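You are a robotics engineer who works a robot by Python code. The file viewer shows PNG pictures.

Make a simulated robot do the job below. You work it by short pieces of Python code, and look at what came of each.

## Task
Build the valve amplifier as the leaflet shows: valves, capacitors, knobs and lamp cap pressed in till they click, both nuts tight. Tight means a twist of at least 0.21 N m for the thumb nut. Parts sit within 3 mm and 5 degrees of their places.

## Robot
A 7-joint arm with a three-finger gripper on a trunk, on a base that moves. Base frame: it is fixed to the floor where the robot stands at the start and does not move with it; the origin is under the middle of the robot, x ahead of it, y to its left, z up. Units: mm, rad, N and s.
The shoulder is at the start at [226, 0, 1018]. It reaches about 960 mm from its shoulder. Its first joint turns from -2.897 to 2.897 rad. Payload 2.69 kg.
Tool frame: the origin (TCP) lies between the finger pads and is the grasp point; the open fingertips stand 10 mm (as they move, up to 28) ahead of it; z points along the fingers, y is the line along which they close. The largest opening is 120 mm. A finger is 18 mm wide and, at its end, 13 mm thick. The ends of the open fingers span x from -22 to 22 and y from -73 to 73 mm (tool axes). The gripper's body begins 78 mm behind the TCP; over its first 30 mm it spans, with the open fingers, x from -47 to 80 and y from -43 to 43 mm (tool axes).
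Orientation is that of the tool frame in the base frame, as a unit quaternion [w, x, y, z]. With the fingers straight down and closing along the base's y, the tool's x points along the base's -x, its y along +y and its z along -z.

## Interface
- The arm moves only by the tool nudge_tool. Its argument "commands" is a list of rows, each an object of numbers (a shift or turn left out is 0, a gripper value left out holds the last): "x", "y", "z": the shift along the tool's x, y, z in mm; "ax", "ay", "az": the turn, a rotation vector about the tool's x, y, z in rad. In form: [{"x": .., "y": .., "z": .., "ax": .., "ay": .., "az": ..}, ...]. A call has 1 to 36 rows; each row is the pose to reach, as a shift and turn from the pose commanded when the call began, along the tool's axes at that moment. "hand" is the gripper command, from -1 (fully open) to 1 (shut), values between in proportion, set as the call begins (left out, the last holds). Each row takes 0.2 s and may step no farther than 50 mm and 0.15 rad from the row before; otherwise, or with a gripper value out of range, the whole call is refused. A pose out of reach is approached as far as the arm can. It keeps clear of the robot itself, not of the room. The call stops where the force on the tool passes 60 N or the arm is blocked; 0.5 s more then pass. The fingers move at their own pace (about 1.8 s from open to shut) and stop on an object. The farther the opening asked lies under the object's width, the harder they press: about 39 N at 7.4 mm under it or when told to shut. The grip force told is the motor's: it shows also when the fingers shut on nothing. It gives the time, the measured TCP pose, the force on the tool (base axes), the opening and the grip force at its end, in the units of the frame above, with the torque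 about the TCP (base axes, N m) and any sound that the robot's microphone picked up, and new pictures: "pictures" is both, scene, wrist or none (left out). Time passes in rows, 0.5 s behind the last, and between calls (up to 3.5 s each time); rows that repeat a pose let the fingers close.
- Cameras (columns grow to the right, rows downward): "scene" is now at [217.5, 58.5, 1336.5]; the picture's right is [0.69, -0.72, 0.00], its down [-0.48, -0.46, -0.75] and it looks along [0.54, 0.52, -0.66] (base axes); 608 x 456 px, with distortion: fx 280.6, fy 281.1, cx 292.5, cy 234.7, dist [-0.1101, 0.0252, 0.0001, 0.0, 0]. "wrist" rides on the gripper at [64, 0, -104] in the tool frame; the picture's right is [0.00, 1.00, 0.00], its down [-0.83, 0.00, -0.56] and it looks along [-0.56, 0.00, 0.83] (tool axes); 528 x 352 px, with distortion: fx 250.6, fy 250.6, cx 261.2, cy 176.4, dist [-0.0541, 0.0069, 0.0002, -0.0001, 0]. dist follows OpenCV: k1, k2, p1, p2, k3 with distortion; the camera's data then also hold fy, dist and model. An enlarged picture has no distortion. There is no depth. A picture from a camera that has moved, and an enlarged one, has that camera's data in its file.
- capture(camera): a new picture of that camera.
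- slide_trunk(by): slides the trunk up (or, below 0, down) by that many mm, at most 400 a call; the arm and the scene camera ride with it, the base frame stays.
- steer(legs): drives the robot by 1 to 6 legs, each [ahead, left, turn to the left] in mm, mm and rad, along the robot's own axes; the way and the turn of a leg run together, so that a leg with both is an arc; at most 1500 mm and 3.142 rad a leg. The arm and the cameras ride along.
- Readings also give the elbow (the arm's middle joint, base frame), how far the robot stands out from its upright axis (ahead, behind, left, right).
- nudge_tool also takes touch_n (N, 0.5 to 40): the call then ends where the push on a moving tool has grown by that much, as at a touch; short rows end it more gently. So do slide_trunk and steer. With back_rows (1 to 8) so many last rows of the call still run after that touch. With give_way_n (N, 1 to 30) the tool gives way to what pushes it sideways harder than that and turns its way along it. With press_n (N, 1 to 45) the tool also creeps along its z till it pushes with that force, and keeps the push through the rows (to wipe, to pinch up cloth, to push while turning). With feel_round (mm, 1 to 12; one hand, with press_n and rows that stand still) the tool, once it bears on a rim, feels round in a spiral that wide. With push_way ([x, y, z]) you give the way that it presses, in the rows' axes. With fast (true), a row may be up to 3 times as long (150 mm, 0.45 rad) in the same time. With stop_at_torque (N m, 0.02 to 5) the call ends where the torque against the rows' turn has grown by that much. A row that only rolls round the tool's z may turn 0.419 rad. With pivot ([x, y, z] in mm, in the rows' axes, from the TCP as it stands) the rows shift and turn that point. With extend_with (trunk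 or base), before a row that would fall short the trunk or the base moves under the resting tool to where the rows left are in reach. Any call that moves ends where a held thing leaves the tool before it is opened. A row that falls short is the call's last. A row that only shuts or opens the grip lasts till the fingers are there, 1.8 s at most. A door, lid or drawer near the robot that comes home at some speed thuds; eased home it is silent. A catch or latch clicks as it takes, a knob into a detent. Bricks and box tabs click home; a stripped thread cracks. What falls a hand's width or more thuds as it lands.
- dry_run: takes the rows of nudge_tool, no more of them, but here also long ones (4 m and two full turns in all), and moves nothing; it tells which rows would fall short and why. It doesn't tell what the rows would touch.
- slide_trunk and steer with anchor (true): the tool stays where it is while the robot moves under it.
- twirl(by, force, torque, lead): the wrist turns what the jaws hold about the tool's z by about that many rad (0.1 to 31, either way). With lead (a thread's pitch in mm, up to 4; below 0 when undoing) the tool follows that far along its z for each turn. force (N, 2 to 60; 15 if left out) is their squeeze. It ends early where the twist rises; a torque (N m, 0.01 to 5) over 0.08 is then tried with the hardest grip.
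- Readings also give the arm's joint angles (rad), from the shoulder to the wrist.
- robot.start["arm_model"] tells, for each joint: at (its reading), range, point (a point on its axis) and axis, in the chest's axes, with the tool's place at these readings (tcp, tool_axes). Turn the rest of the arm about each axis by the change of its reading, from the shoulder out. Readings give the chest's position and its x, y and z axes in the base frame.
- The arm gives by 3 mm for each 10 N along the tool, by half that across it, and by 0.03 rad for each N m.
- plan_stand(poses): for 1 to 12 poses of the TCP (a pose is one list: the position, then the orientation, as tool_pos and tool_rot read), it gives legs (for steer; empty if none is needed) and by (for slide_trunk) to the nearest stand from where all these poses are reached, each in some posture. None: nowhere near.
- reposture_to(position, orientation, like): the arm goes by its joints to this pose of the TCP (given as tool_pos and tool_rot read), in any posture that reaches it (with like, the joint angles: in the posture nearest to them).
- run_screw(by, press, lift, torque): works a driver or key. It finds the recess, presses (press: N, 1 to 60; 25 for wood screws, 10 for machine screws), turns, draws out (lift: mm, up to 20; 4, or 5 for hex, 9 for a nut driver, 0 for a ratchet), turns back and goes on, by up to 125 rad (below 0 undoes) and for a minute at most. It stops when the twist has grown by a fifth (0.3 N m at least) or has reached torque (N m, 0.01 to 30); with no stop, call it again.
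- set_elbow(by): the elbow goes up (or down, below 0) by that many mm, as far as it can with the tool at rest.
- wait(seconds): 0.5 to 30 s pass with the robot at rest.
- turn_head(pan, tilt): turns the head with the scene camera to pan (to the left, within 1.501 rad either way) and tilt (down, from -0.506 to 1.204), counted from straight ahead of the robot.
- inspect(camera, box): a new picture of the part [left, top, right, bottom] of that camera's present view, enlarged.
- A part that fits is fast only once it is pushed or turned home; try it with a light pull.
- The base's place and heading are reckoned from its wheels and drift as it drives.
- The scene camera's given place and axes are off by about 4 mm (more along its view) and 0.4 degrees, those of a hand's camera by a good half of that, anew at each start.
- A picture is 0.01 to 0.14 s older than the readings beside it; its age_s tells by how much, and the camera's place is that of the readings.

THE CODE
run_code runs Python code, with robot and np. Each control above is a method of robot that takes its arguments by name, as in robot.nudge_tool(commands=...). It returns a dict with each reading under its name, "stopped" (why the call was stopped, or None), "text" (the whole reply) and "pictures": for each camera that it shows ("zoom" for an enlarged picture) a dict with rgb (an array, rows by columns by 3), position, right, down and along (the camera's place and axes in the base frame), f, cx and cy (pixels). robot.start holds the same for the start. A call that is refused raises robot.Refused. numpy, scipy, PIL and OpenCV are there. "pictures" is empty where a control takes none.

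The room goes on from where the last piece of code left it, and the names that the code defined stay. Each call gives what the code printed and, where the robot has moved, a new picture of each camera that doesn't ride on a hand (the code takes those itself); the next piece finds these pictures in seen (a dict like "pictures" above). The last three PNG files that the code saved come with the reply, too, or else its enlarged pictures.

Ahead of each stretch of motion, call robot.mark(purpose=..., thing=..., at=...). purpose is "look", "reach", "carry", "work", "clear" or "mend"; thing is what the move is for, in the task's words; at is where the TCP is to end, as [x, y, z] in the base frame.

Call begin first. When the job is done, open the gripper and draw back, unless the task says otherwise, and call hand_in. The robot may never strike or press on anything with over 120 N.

Request:
begin()

```text
The code runs in /workdir/runs/start0.
time_s: 0.0
tool_pos: [515.7, -125.3, 1058.4]
tool_rot: [0.0, -0.001, 1.0, 0.0]
wrist_force: [0.5, 0.4, 0.0]
moment: [0.01, -0.03, 0.03]
finger_gap: 120.0
grasp_force: 0.1
joint angles: [-0.738, 1.88, 0.911, 2.101, -2.21, -1.927, -1.59]
elbow: [493.6, 207.9, 1149.0]
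trunk travel left (down, up): [-595.0, 18.0]
robot x, y, heading: [0.4, -2.1, -0.003]
stands out: [582.0, 306.0, 306.0, 306.0]
chest position: [126.7, -0.2, 1017.6]
chest axes: [[1.0, 0.0, 0.0], [0.0, 1.0, 0.0], [0.0, 0.0, 1.0]]
head pan, tilt: [0.761, 0.724]
at 0 s; pictures: scene
```

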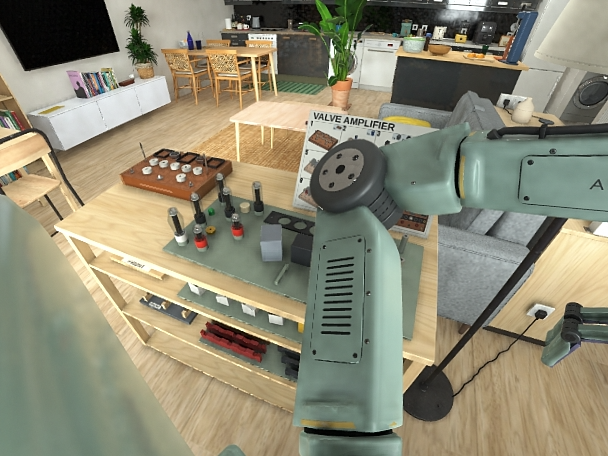

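```python
print(robot.start.keys())
for k,v in robot.start.items():
    if k!='pictures': print(k, v)
p=robot.start['pictures']['scene']
print({k:v for k,v in p.items() if k!='rgb'})
import PIL.Image as I
def save(p,name): I.fromarray(np.asarray(p['rgb']).astype('uint8')).save(name)
r=robot.inspect(camera='scene',box=[110,130,250,235]); save(r['pictures']['zoom'],'a.png')
print({k:v for k,v in r['pictures']['zoom'].items() if k!='rgb'}, r['pictures']['zoom']['rgb'].shape)
r=robot.inspect(camera='scene',box=[150,170,330,305]); save(r['pictures']['zoom'],'b.png')
r=robot.inspect(camera='scene',box=[285,100,465,250]); save(r['pictures']['zoom'],'c.png')
```

```text
dict_keys(['stopped', 'text', 'time_s', 'tool_pos', 'tool_rot', 'wrist_force', 'moment', 'finger_gap', 'grasp_force', 'joint angles', 'elbow', 'trunk travel left (down, up)', 'robot x, y, heading', 'stands out', 'chest position', 'chest axes', 'head pan, tilt', 'pictures', 'arm_model'])
stopped None
text time_s: 0.0
tool_pos: [515.7, -125.3, 1058.4]
tool_rot: [0.0, -0.001, 1.0, 0.0]
wrist_force: [0.5, 0.4, 0.0]
moment: [0.01, -0.03, 0.03]
finger_gap: 120.0
grasp_force: 0.1
joint angles: [-0.738, 1.88, 0.911, 2.101, -2.21, -1.927, -1.59]
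elbow: [493.6, 207.9, 1149.0]
trunk travel left (down, up): [-595.0, 18.0]
robot x, y, heading: [0.4, -2.1, -0.003]
stands out: [582.0, 306.0, 306.0, 306.0]
chest position: [126.7, -0.2, 1017.6]
chest axes: [[1.0, 0.0, 0.0], [0.0, 1.0, 0.0], [0.0, 0.0, 1.0]]
head pan, tilt: [0.761, 0.724]
time_s 0.0
tool_pos [515.7, -125.3, 1058.4]
tool_rot [0.0, -0.001, 1.0, 0.0]
wrist_force [0.5, 0.4, 0.0]
moment [0.01, -0.03, 0.03]
finger_gap 120.0
grasp_force 0.1
joint angles [-0.738, 1.88, 0.911, 2.101, -2.21, -1.927, -1.59]
elbow [493.6, 207.9, 1149.0]
trunk travel left (down, up) [-595.0, 18.0]
robot x, y, heading [0.4, -2.1, -0.003]
stands out [582.0, 306.0, 306.0, 306.0]
chest position [126.7, -0.2, 1017.6]
chest axes [[1.0, 0.0, 0.0], [0.0, 1.0, 0.0], [0.0, 0.0, 1.0]]
head pan, tilt [0.761, 0.724]
arm_model {'at': [-0.73758, 1.88042, 0.91124, 2.10155, -2.20889, -1.92702, -1.5893], 'range': [[-2.86234, 2.86234], [-1.15192, 2.16421], [-2.56563, 2.56563], [0.03491, 2.56563], [-2.86234, 2.86234], [-2.00713, 2.00713], [-3.00197, 3.00197]], 'point': [[100.0, 0.0, 100.0], [100.0, 0.0, 0.0], [176.1, 69.2, 32.9], [367.6, 205.5, 130.3], [394.1, 104.4, 190.2], [389.7, -125.0, 275.7], [389.7, -125.0, 205.7]], 'axis': [[0.0, 0.0, -1.0], [0.6725, -0.7401, 0.0], [0.7049, 0.6405, 0.3047], [0.5903, -0.2916, -0.7526], [-0.0177, -0.9369, 0.3491], [-0.9998, 0.0189, -0.0002], [0.0002, -0.0004, -1.0]], 'slides': [False, False, False, False, False, False, False], 'tcp': [389.8, -125.1, 40.3], 'tool_axes': [[-1.0, 0.0003, -0.0002], [0.0003, 1.0, -0.0004], [0.0002, -0.0004, -1.0]]}
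{'position': array([ 217.5,   58.5, 1336.5]), 'right': array([ 0.6892, -0.7246,  0.    ]), 'down': array([-0.4805, -0.4571, -0.7485]), 'along': array([ 0.5423,  0.5158, -0.6632]), 'f': 280.6, 'cx': 292.5, 'cy': 234.7, 'fy': 281.1, 'dist': array([-1.101e-01,  2.520e-02,  1.000e-04,  0.000e+00,  0.000e+00]), 'model': 'radial', 'age_s': 0.026}
{'position': array([ 217.5,   58.5, 1336.5]), 'right': array([ 0.6892, -0.7246,  0.    ]), 'down': array([-0.4805, -0.4571, -0.7485]), 'along': array([ 0.5423,  0.5158, -0.6632]), 'f': 1125.6, 'cx': 778.9, 'cy': 449.7, 'age_s': 0.026} (454, 608, 3)
at 0 s; pictures: a.png, b.png, c.png
```

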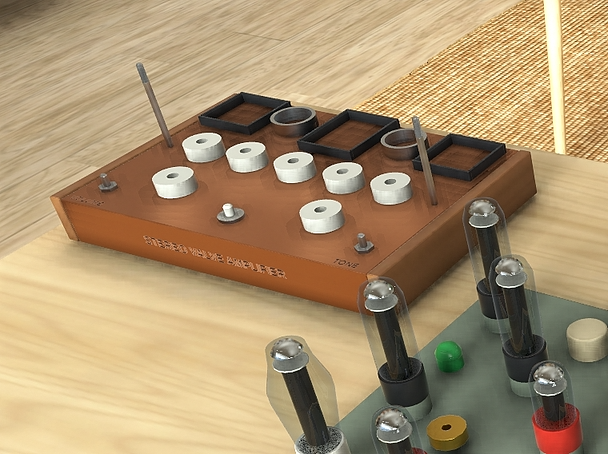

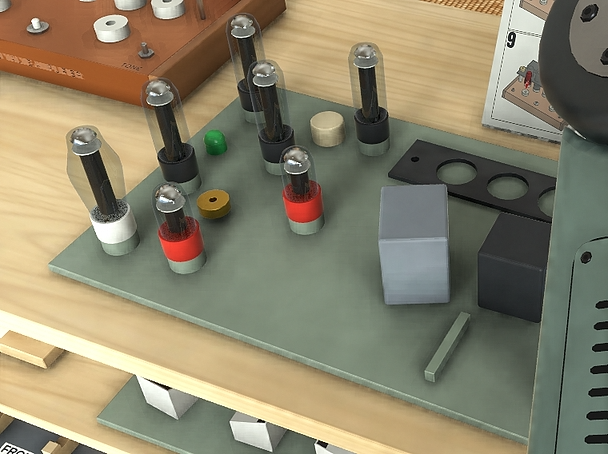

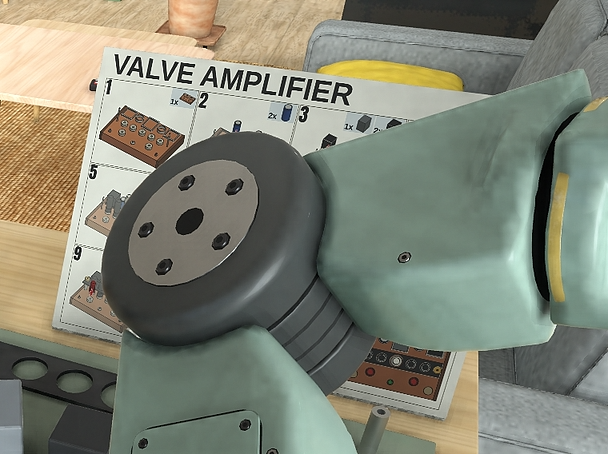

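```python
r=robot.inspect(camera='scene',box=[80,235,320,415]); save(r['pictures']['zoom'],'a.png')
r=robot.capture(camera='wrist'); save(r['pictures']['wrist'],'b.png')
print({k:v for k,v in r['pictures']['wrist'].items() if k!='rgb'})
r=robot.inspect(camera='scene',box=[370,200,490,380]); save(r['pictures']['zoom'],'c.png')
```

```text
{'position': array([ 451.3, -124.2, 1162.1]), 'right': array([-0.0053,  1.    , -0.0011]), 'down': array([0.8306, 0.005 , 0.5567]), 'along': array([ 0.5567,  0.002 , -0.8307]), 'f': 250.6, 'cx': 261.2, 'cy': 176.4, 'fy': 250.6, 'dist': array([-0.0541,  0.0069,  0.0002, -0.0001,  0.    ]), 'model': 'radial', 'age_s': 0.041}
at 0 s; pictures: a.png, b.png, c.png
```

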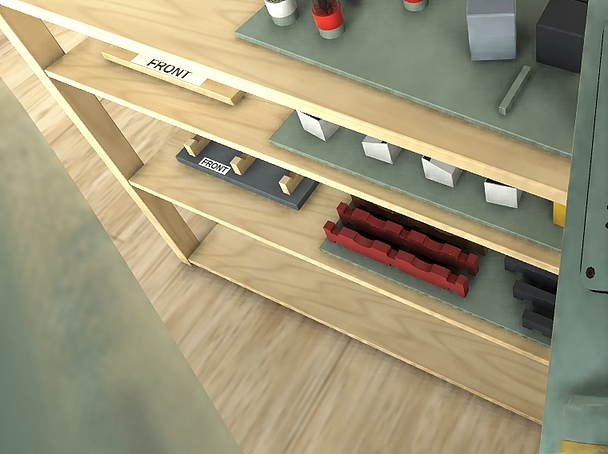

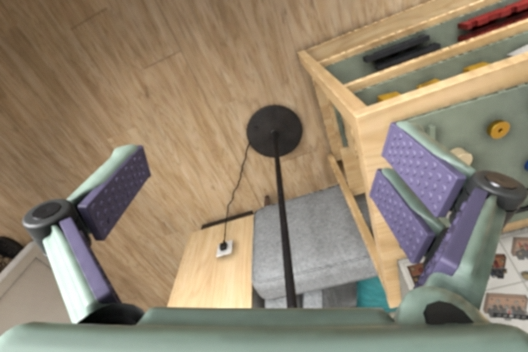

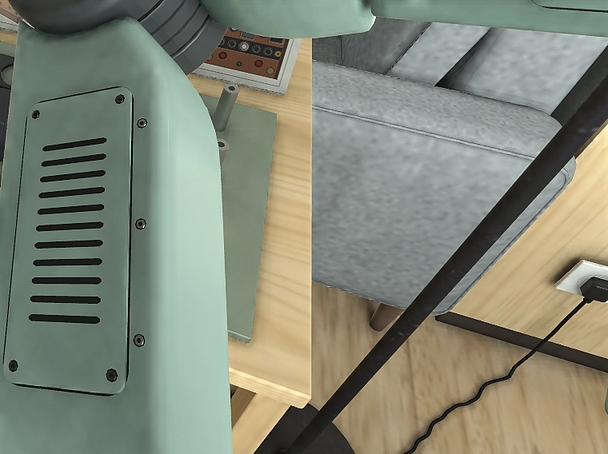

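```python
import cv2, PIL.Image as I
from scipy.spatial.transform import Rotation as Rot
np.set_printoptions(precision=1,suppress=True,linewidth=160)
def Kd(p):
    K=np.array([[p['f'],0,p['cx']],[0,p.get('fy',p['f']),p['cy']],[0,0,1.]])
    d=np.array(p.get('dist',np.zeros(5)),float)
    return K,d
def camR(p):
    M=np.array([p['right'],p['down'],p['along']],float).T
    u,s,vt=np.linalg.svd(M); return u@vt
def ray(p,uv):
    K,d=Kd(p)
    x=cv2.undistortPointsIter(np.array([[uv]],float),K,d,None,None,(3,100,1e-9))[0,0]
    v=camR(p)@np.array([x[0],x[1],1.]); return np.array(p['position'],float),v/np.linalg.norm(v)
def onz(p,uv,z):
    o,v=ray(p,uv); return o+v*(z-o[2])/v[2]
def proj(p,P):
    K,d=Kd(p); P=np.atleast_2d(np.array(P,float))
    X=(P-np.array(p['position']))@camR(p)
    uv,_=cv2.projectPoints(X,np.zeros(3),np.zeros(3),K,d); return uv[:,0].squeeze()
def tri(obs):
    A=np.zeros((3,3));b=np.zeros(3);rs=[ray(p,uv) for p,uv in obs]
    for o,v in rs:
        M=np.eye(3)-np.outer(v,v);A+=M;b+=M@o
    X=np.linalg.solve(A,b)
    return X,np.array([np.linalg.norm(np.cross(X-o,v)) for o,v in rs])
S0=robot.start['pictures']['scene']; W0=robot.capture(camera='wrist')['pictures']['wrist']
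X,e=tri([(S0,(435,362)),(W0,(361,113))]);print(X,e)
z=X[2]
for n,uv in dict(fl=(54,226),fr=(435,362),br=(438,214),chfl=(122,185),chfr=(195,200),matfl=(163,249),leafbl=(292,206),leafbr=(428,238)).items(): print(n,onz(S0,uv,z))
r=robot.inspect(camera='wrist',box=[380,40,528,330]); save(r['pictures']['zoom'],'c.png')
```

```text
[567.7  15.1 819.3] [4.3 4.3]
fl [ 156.8 1028.7  819.3]
fr [563.2  13.3 819.3]
br [1025.4  197.7  819.3]
chfl [ 408.1 1103.6  819.3]
chfr [544.  811.2 819.3]
matfl [358.6 673.1 819.3]
leafbl [737.8 555.5 819.3]
leafbr [893.1 174.9 819.3]
at 0 s; pictures: c.png
```

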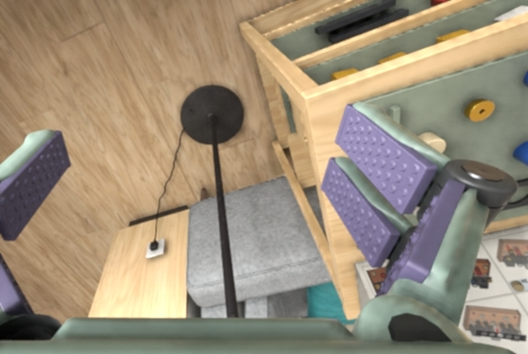

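```python
AM=robot.start['arm_model']
q0=np.array(AM['at']);QR=np.array(AM['range']);PT=np.array(AM['point']);AX=np.array(AM['axis']);AX/=np.linalg.norm(AX,axis=1)[:,None]
TCP0=np.array(AM['tcp']);R0=np.array(AM['tool_axes']).T
u,s,vt=np.linalg.svd(R0);R0=u@vt
def fk(q,full=False):
    R=np.eye(3);t=np.zeros(3);pts=[];axs=[]
    for i in range(7):
        pts.append(R@PT[i]+t);axs.append(R@AX[i])
        Ri=Rot.from_rotvec(AX[i]*(q[i]-q0[i])).as_matrix()
        t=R@(PT[i]-Ri@PT[i])+t;R=R@Ri
    if full: return R@TCP0+t,R@R0,np.array(pts),np.array(axs)
    return R@TCP0+t,R@R0
def jac(q):
    p,R,pts,axs=fk(q,True)
    return np.vstack([np.cross(axs,p-pts).T,axs.T*300])
def ik(p,R,q,it=100,pull=None):
    q=np.array(q,float)
    for k in range(it):
        pp,RR=fk(q);e=np.r_[p-pp,300*Rot.from_matrix(R@RR.T).as_rotvec()]
        if np.linalg.norm(e)<0.05 and (pull is None or k>40): return q,True
        J=jac(q);Ji=J.T@np.linalg.inv(J@J.T+25*np.eye(6));dq=Ji@e
        if pull is not None and k<40: dq+=(np.eye(7)-Ji@J)@(pull-q)*0.3
        dq*=min(1,0.3/np.abs(dq).max());q=np.clip(q+dq,QR[:,0],QR[:,1])
    return q,False
def nullsweep(q,step=0.1,n=80):
    p,R=fk(q);out=[]
    for sg in(1,-1):
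        qq=q.copy();prev=None;o=[]
        for k in range(n):
            v=np.linalg.svd(jac(qq))[2][-1]
            if prev is None: v*=sg
            elif v@prev<0: v=-v
            prev=v;qn=qq+step*v
            if (qn<QR[:,0]).any() or (qn>QR[:,1]).any(): break
            qq,ok=ik(p,R,qn);o.append(qq)
        out.append(o)
    return out[1][::-1]+[q]+out[0]
np.set_printoptions(precision=2)
CH=np.array(robot.start['chest position'])
for q in nullsweep(q0,0.2): print(q,(fk(q,True)[2][3]+CH).round())
print(fk(np.zeros(7),True))
th=np.arctan2(406.4,1015.4);print(th)
RT=Rot.from_euler('z',th).as_matrix()
for n,(uv,h) in dict(chfl=((122,185),0),chfr=((195,202),0),chbr=((232,171),0),rect=((182,244),0),red1=((202,250),0),red2=((238,238),0),blk1=((200,226),0),blk2=((223,204),0),blk3=((229,219),0),blk4=((259,213),0),grey=((271,259),0),sp=((402,255),0)).items(): print(n,(RT.T@onz(S0,uv,820+h)).round())
for n,uv in dict(nut=(499,129),knob=(462,157),cap=(527,165)).items(): print(n,(RT.T@onz(W0,uv,835)).round())
```

```text
[-0.74  1.88  0.91  2.1  -2.21 -1.93 -1.59] [ 494.  205. 1148.]
[-0.82  1.99  0.96  2.1  -2.26 -1.82 -1.51] [ 467.  215. 1181.]
[-0.9   2.09  0.99  2.1  -2.31 -1.73 -1.42] [ 437.  219. 1214.]
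(array([ 100.06,   -0.14, -955.38]), array([[-1., -0.,  0.],
       [-0.,  1., -0.],
       [-0., -0., -1.]]), array([[ 100.  ,    0.  ,  100.  ],
       [ 100.  ,    0.  ,    0.  ],
       [  99.99,    0.04, -107.99],
       [ 135.32,    0.05, -359.96],
       [  99.99,    0.  , -475.13],
       [ 100.01,   -0.07, -719.98],
       [  99.99,   -0.09, -789.98]]), array([[ 0.,  0., -1.],
       [-0., -1.,  0.],
       [ 0., -0., -1.],
       [ 0., -1., -0.],
       [ 0., -0., -1.],
       [-0., -1.,  0.],
       [ 0., -0., -1.]]))
0.3807101191720945
chfl [788. 872. 820.]
chfr [796. 543. 820.]
chbr [1017.  537.  820.]
rect [618. 455. 820.]
red1 [620. 389. 820.]
red2 [697. 324. 820.]
blk1 [701. 454. 820.]
blk2 [820. 450. 820.]
blk3 [760. 391. 820.]
blk4 [820. 321. 820.]
grey [659. 206. 820.]
sp [ 797. -105.  820.]
nut [626. -11. 835.]
knob [656. -62. 835.]
cap [713.  43. 835.]
at 0 s; pictures: none, as the robot has not moved
```

```python
r=robot.inspect(camera='scene',box=[130,330,330,456]); save(r['pictures']['zoom'],'a.png')
for z in (100,200,300,400,600,900,1100): print(z,onz(S0,(232,445),z).round(), onz(S0,(180,440),z).round())
print(onz(S0,(143,343),0), RT.T@onz(S0,(143,343),0), RT.T@onz(S0,(290,411),0))
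```

```text
100 [217. 370. 100.] [ 85. 522. 100.]
200 [217. 345. 200.] [ 96. 484. 200.]
300 [217. 319. 300.] [107. 447. 300.]
400 [217. 294. 400.] [117. 409. 400.]
600 [217. 244. 600.] [139. 334. 600.]
900 [217. 168. 900.] [171. 222. 900.]
1100 [ 217.  118. 1100.] [ 192.  147. 1100.]
[ 166.34 1077.26    0.  ] [554.72 938.32   0.  ] [557.73 118.37   0.  ]
at 0 s; pictures: a.png
```

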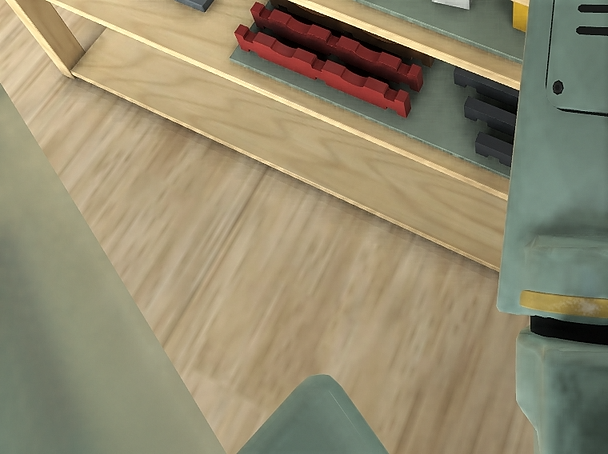

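```python
Z1=robot.inspect(camera='scene',box=[395,320,475,380])['pictures']['zoom']; save(Z1,'a.png')
Z2=robot.inspect(camera='wrist',box=[320,80,410,140])['pictures']['zoom']; save(Z2,'b.png')
```

```text
at 0 s; pictures: a.png, b.png
```

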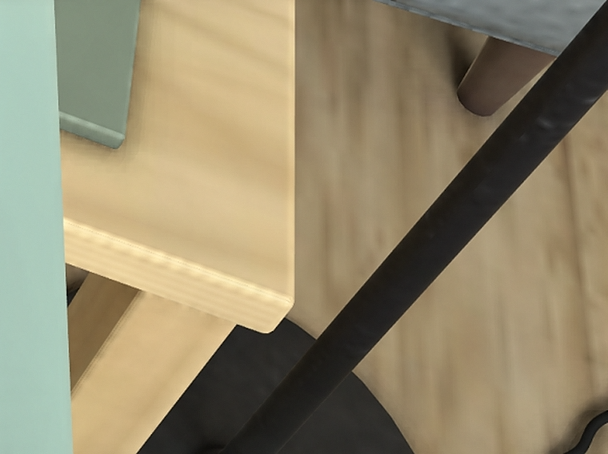

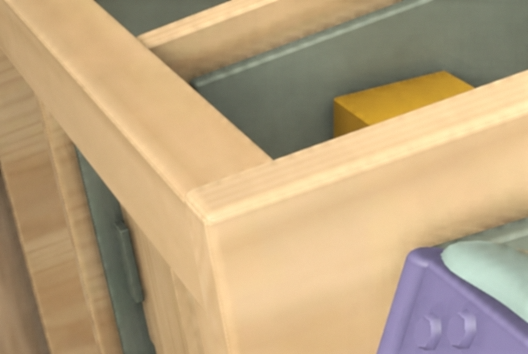

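```python
X,e=tri([(Z1,(293,301)),(Z2,(207,221))]);print(X,e,RT.T@X)
X2,e=tri([(Z1,(272,333)),(Z2,(187,195))]);print(X2,e)
ZT=X[2]
for n,(uv,h) in dict(fl=((54,226),0),chfl=((122,185),0),chfr=((195,202),0),chbr=((232,171),0),rect=((182,244),0),red1=((202,250),0),red2=((238,238),0),blk1=((200,226),0),blk2=((223,204),0),blk3=((229,219),0),blk4=((259,213),0),grey=((271,259),0),sp=((402,255),0)).items(): print(n,(RT.T@onz(S0,uv,ZT+h)).round())
for n,uv in dict(nut=(499,129),knob=(462,157),cap=(527,165)).items(): print(n,(RT.T@onz(W0,uv,ZT+15)).round())
print(robot.plan_stand.__doc__)
```

```text
[579.3   15.39 803.14] [4.73 4.73] [ 543.54 -200.97  803.14]
[578.05  14.94 785.73] [5.17 5.17]
fl [537. 926. 803.]
chfl [807. 901. 803.]
chfr [815. 562. 803.]
chbr [1043.  555.  803.]
rect [631. 470. 803.]
red1 [633. 403. 803.]
red2 [712. 335. 803.]
blk1 [716. 470. 803.]
blk2 [839. 466. 803.]
blk3 [778. 405. 803.]
blk4 [839. 333. 803.]
grey [673. 213. 803.]
sp [ 816. -108.  803.]
nut [639.   3. 818.]
knob [671. -51. 818.]
cap [730.  60. 818.]
None
at 0 s; pictures: none, as the robot has not moved
```

```python
def leg_to(cur,goal):
    dth=goal[2]-cur[2];c,s=np.cos(cur[2]),np.sin(cur[2])
    d=np.array([[c,s],[-s,c]])@(np.array(goal[:2])-np.array(cur[:2]))
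    if abs(dth)<1e-6: return [d[0],d[1],0]
    V=np.array([[np.sin(dth),-(1-np.cos(dth))],[1-np.cos(dth),np.sin(dth)]])/dth
    a=np.linalg.solve(V,d);return [float(a[0]),float(a[1]),float(dth)]
g=RT@np.array([203,440,0]);goal=[g[0],g[1],th+0.35]
leg=leg_to(robot.start['robot x, y, heading'],goal);print(goal,leg)
h=RT@np.array([731,500,1058])
robot.mark(purpose='reach',thing='amplifier parts on the table',at=[float(v) for v in h])
r=robot.steer(legs=[leg]);print(r['text'])
S1=r['pictures']['scene'];save(S1,'a.png')
robot.mark(purpose='look',thing='leaflet',at=r['tool_pos'])
r=robot.turn_head(pan=-0.85,tilt=0.75);L=r
S2=r['pictures']['scene']
W1=robot.capture(camera='wrist')['pictures']['wrist'];save(W1,'b.png')
```

```text
[np.float64(24.970274858791075), np.float64(483.9271488287018), np.float64(0.7307101191720945)] [200.3935905678702, 455.6148771732212, 0.7337101191720945]
time_s: 4.0
tool_pos: [489.7, 719.1, 1058.2]
tool_rot: [0.0, -0.359, 0.933, 0.0]
wrist_force: [0.4, -0.5, 0.1]
moment: [0.01, 0.04, -0.01]
finger_gap: 120.0
grasp_force: 0.0
joint angles: [-0.738, 1.88, 0.911, 2.101, -2.21, -1.927, -1.59]
elbow: [251.0, 948.9, 1146.9]
trunk travel left (down, up): [-595.0, 18.0]
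robot x, y, heading: [25.2, 466.6, 0.736]
stands out: [582.0, 306.0, 306.0, 306.0]
chest position: [116.0, 549.9, 1018.4]
chest axes: [[0.7416, 0.6709, 0.0001], [-0.6709, 0.7416, 0.0005], [0.0003, -0.0005, 1.0]]
head pan, tilt: [0.761, 0.724]
at 6 s; pictures: scene, a.png, b.png
```

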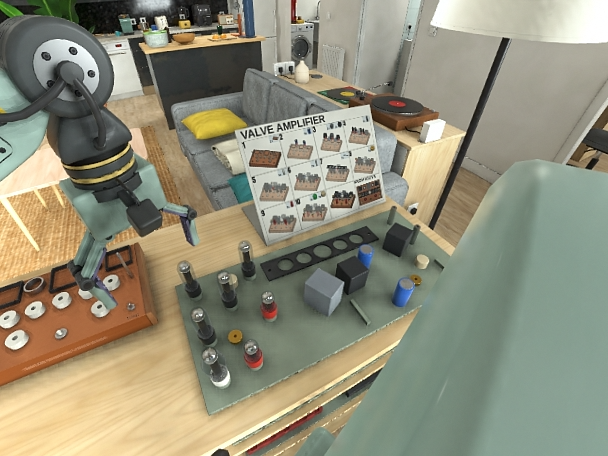

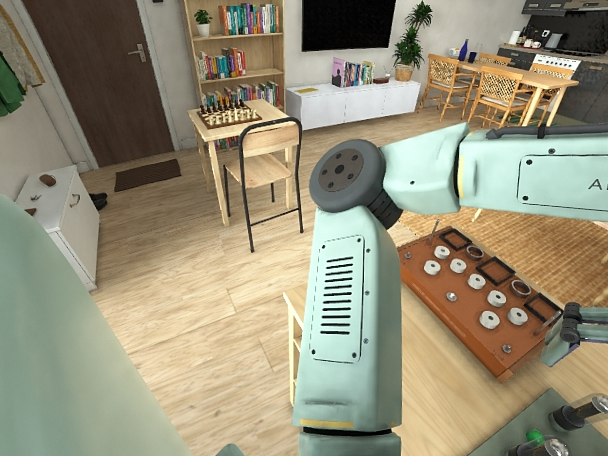

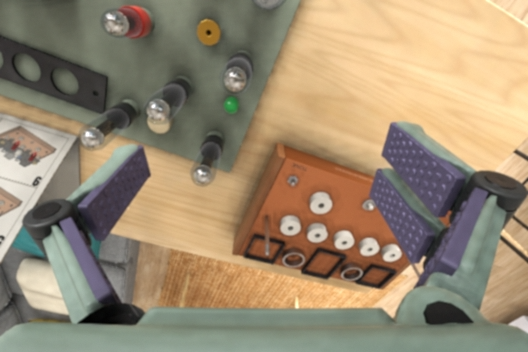

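```python
print(L['text']);print({k:v for k,v in S2.items() if k!='rgb'})
def zoom(cam,box,name=None,up=1):
    p=robot.inspect(camera=cam,box=[int(b) for b in box])['pictures']['zoom']
    if name:
        im=I.fromarray(np.asarray(p['rgb']).astype('uint8'))
        if up!=1: im=im.resize((int(im.width*up),int(im.height*up)),I.LANCZOS)
        im.save(name)
    return p
zoom('scene',[220,100,410,250],'a.png',1.5)
zoom('scene',[238,125,323,189],'b.png',2)
zoom('scene',[303,110,388,174],'c.png',2)
```

```text
time_s: 6.1
tool_pos: [489.3, 720.2, 1057.6]
tool_rot: [0.0, -0.359, 0.933, 0.0]
wrist_force: [-0.3, -0.2, -0.3]
moment: [-0.01, 0.02, 0.01]
finger_gap: 120.0
grasp_force: 0.1
joint angles: [-0.738, 1.88, 0.911, 2.101, -2.21, -1.927, -1.59]
elbow: [251.0, 951.6, 1148.4]
trunk travel left (down, up): [-595.0, 18.0]
robot x, y, heading: [25.1, 466.9, 0.736]
stands out: [582.0, 306.0, 306.0, 306.0]
chest position: [115.7, 551.1, 1016.6]
chest axes: [[0.7414, 0.6711, 0.0], [-0.6711, 0.7414, 0.0], [0.0, 0.0, 1.0]]
head pan, tilt: [-0.852, 0.75]
{'position': array([ 221.6,  561.5, 1334.4]), 'right': array([-0.12, -0.99,  0.  ]), 'down': array([-0.68,  0.08, -0.73]), 'along': array([ 0.73, -0.08, -0.68]), 'f': 280.6, 'cx': 292.5, 'cy': 234.7, 'fy': 281.1, 'dist': array([-0.11,  0.03,  0.  ,  0.  ,  0.  ]), 'model': 'radial', 'age_s': 0.045}
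at 6 s; pictures: a.png, b.png, c.png
```

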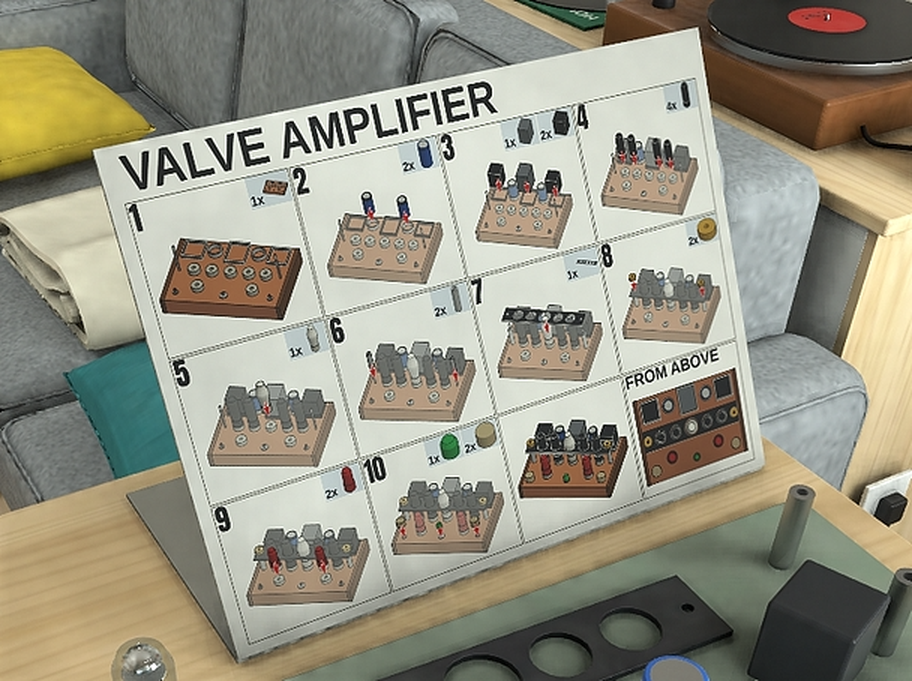

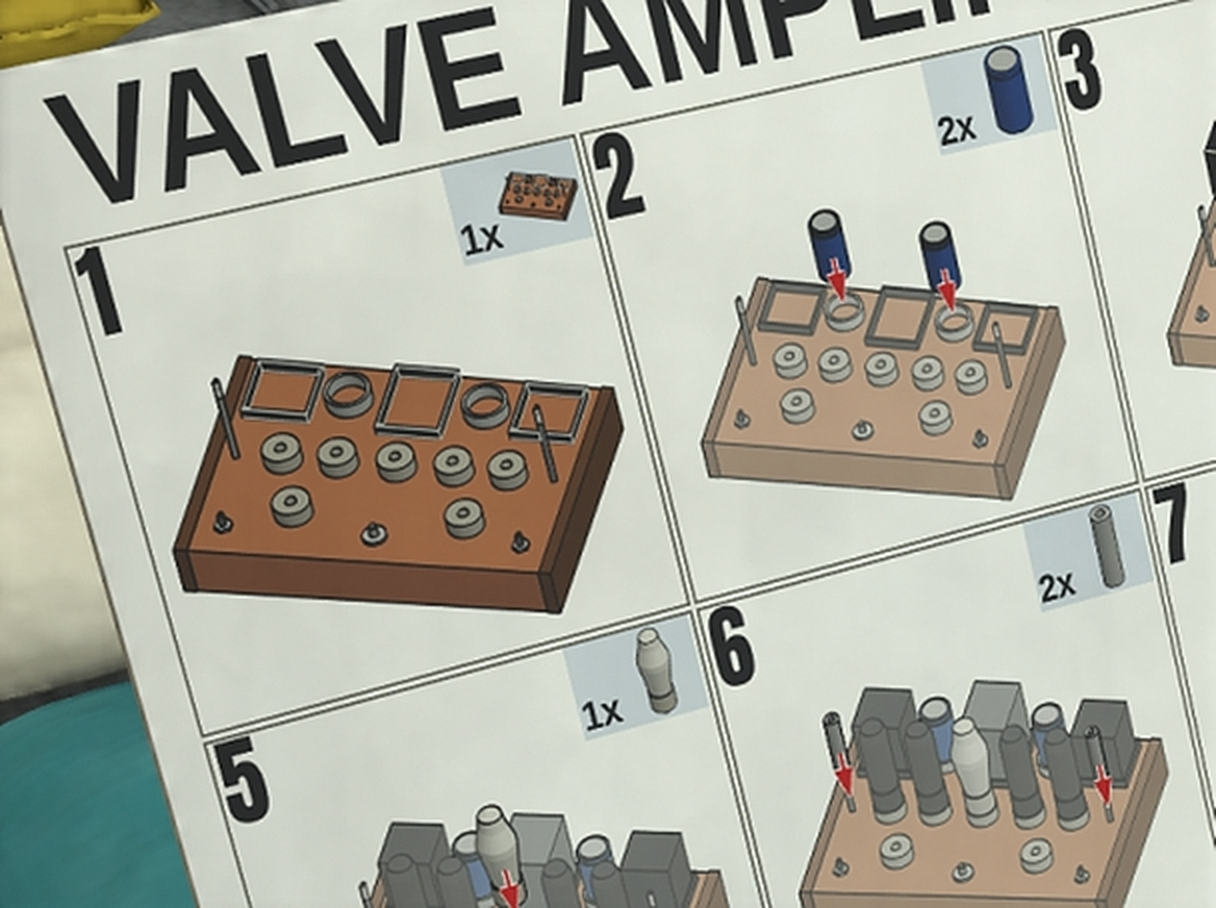

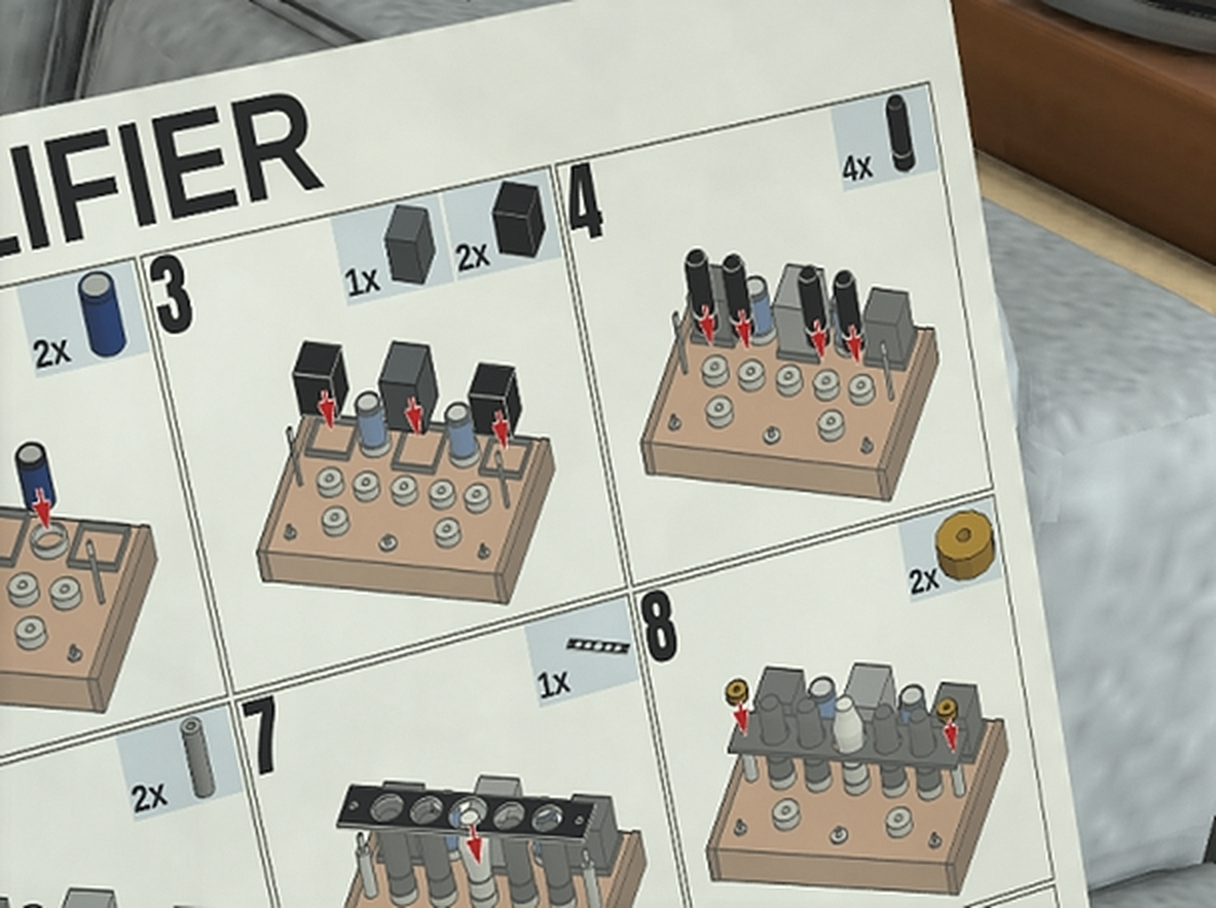

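```python
zoom('scene',[248,160,333,224],'a.png',2)
zoom('scene',[252,185,337,249],'b.png',2)
zoom('scene',[315,150,400,222],'c.png',2)
```

```text
at 6 s; pictures: a.png, b.png, c.png
```

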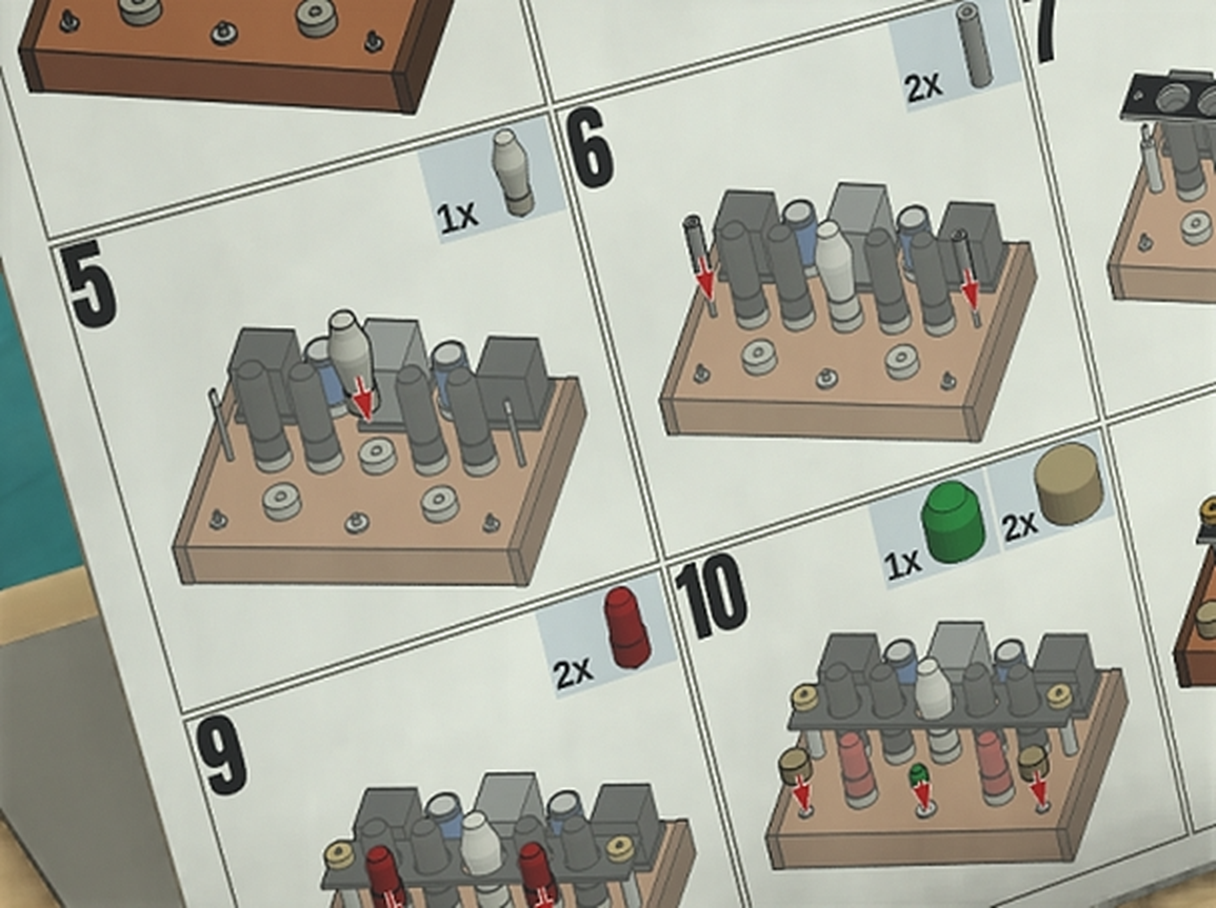

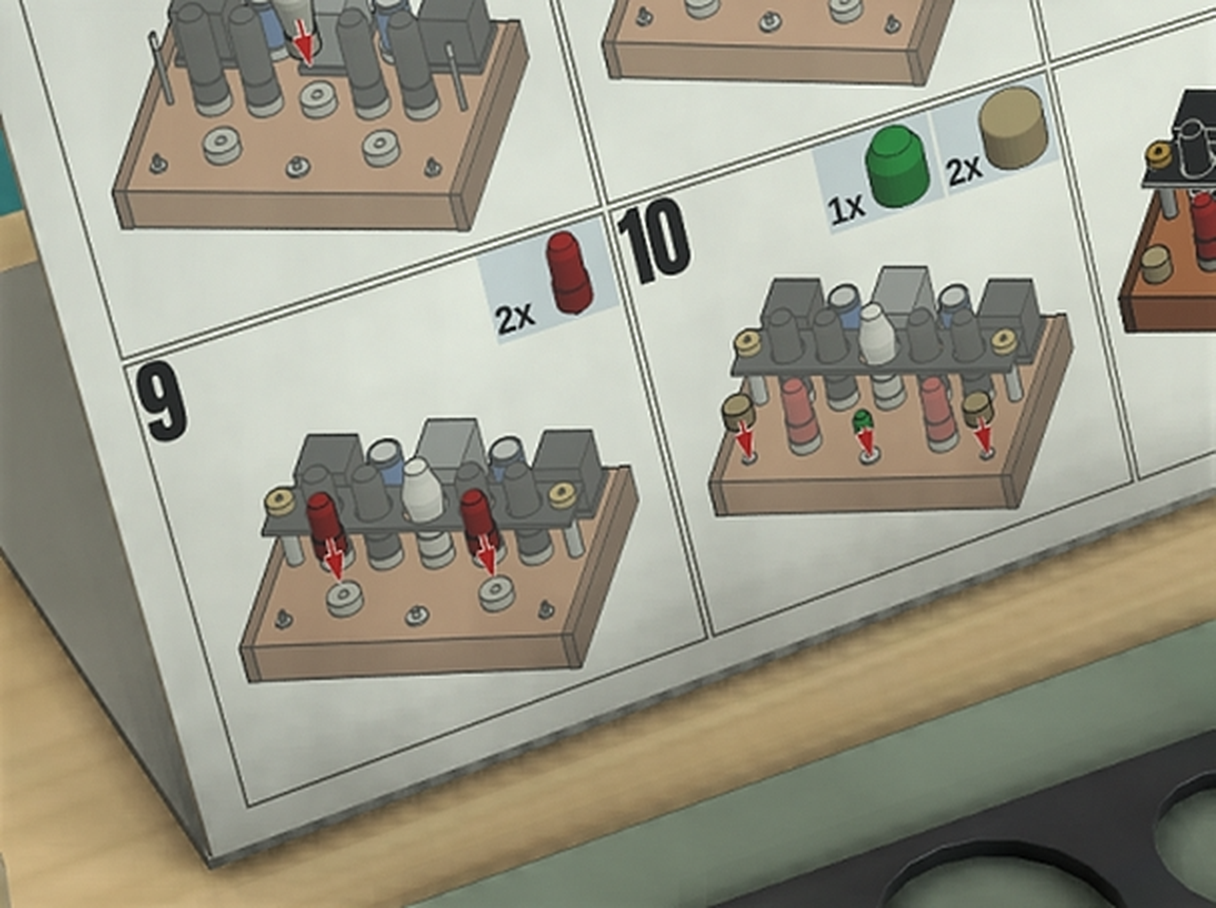

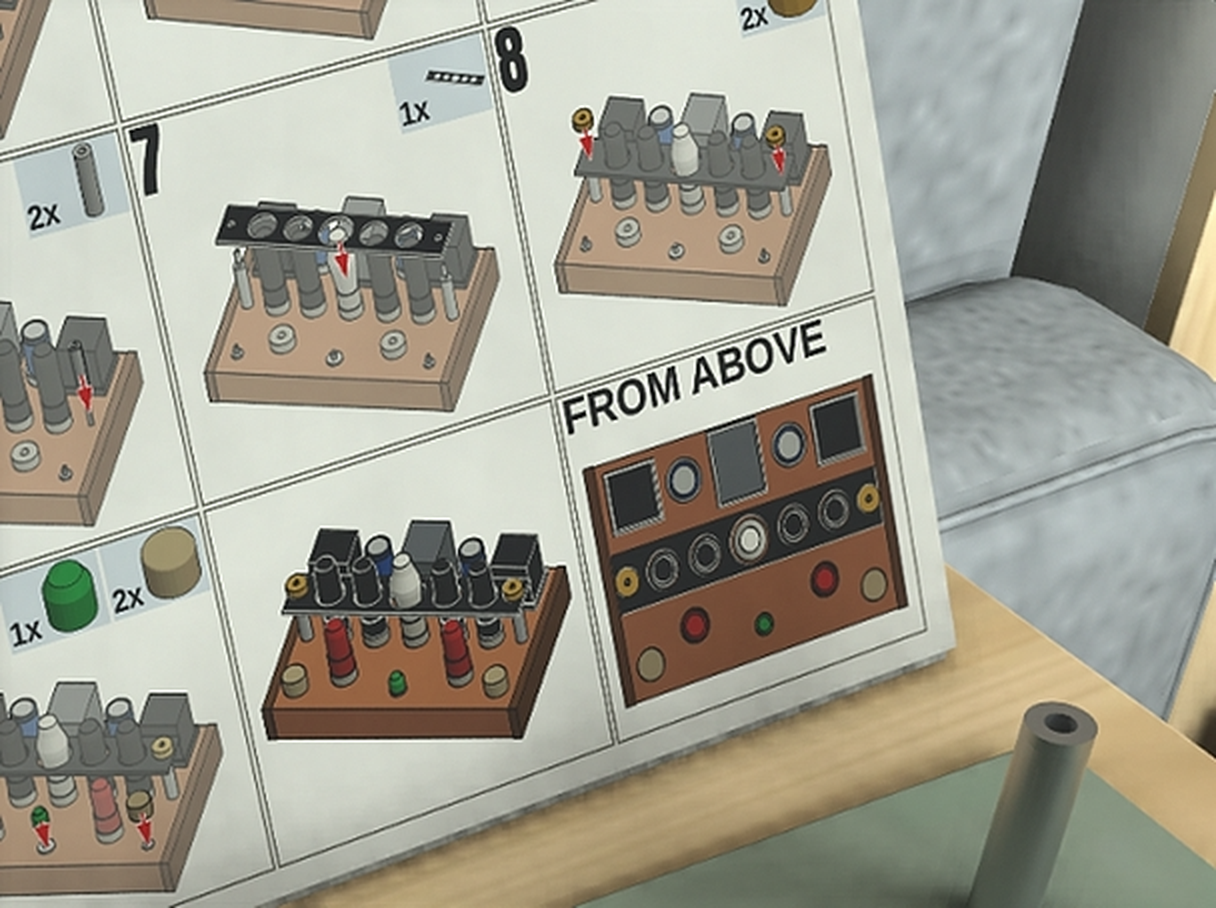

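```python
A1=zoom('scene',[340,200,460,315],'a.png',2)
A2=zoom('scene',[255,220,385,330],'b.png',2)
A3=zoom('scene',[160,230,300,400],'c.png',2)
print(A1['rgb'].shape,A2['rgb'].shape,A3['rgb'].shape)
```

```text
(454, 608, 3) (454, 608, 3) (454, 608, 3)
at 6 s; pictures: a.png, b.png, c.png
```

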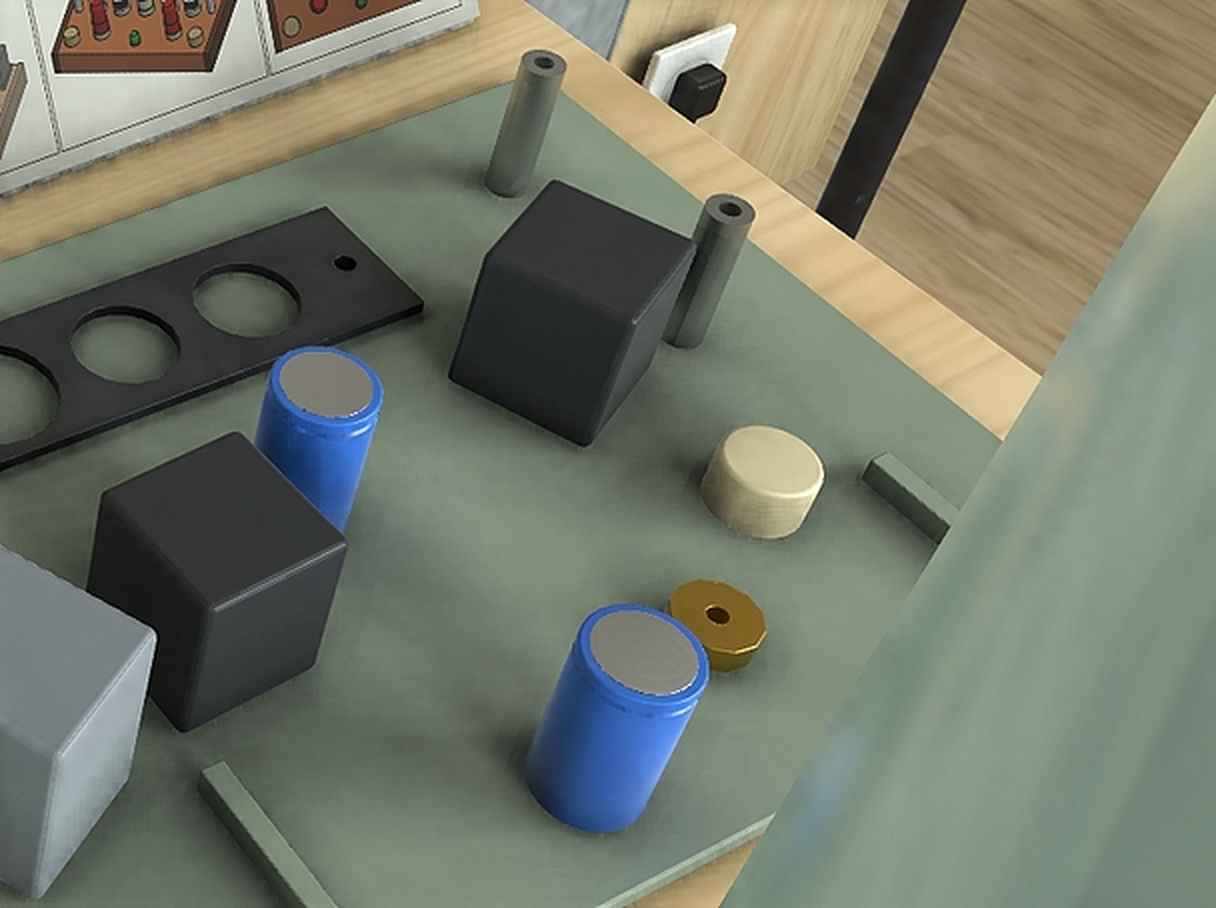

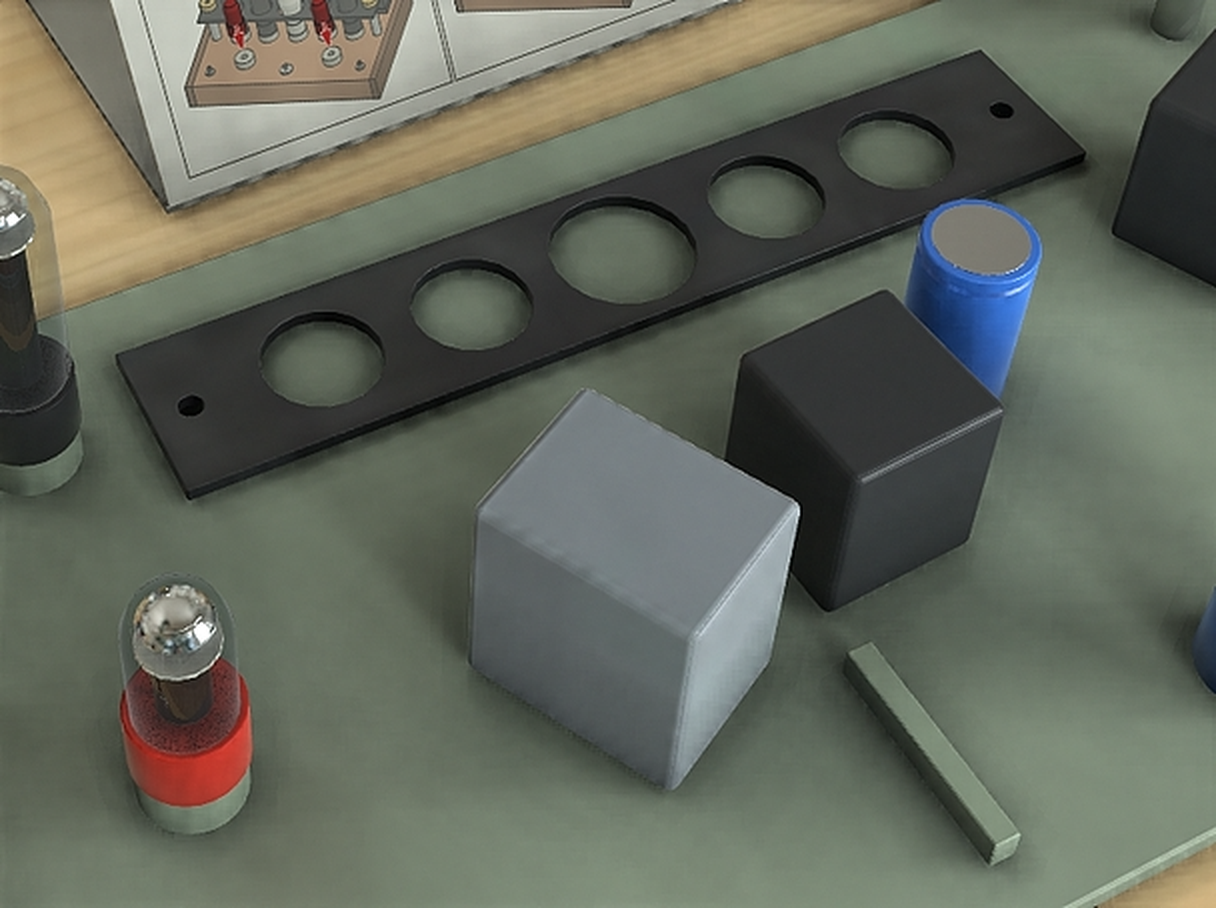

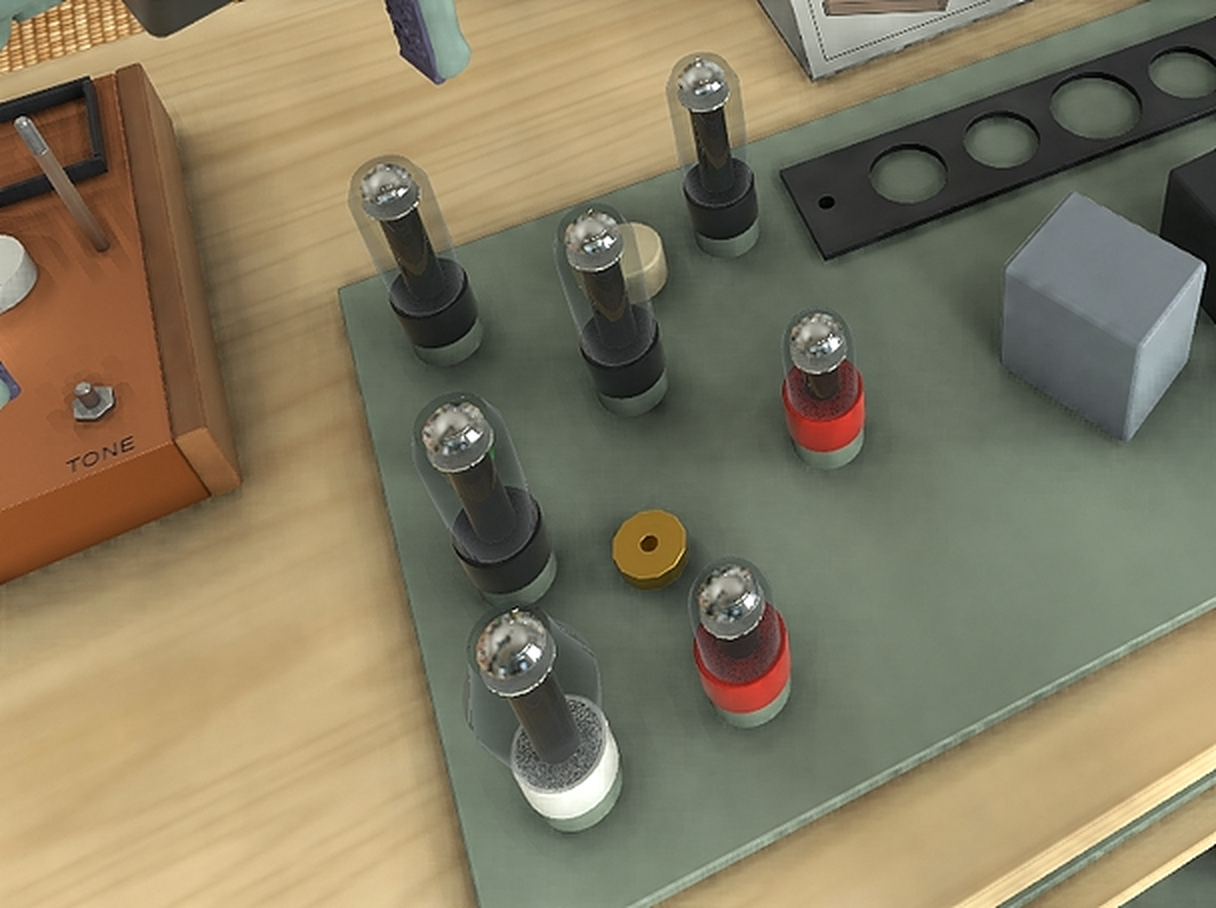

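```python
B1=zoom('scene',[0,235,170,390],'a.png',2)
B2=zoom('wrist',[225,135,425,295],'b.png',2.4)
B3=zoom('wrist',[60,0,300,190],'c.png',2.4)
print(B1['rgb'].shape,B2['rgb'].shape,B3['rgb'].shape)
```

```text
(454, 608, 3) (354, 528, 3) (354, 528, 3)
at 6 s; pictures: a.png, b.png, c.png
```

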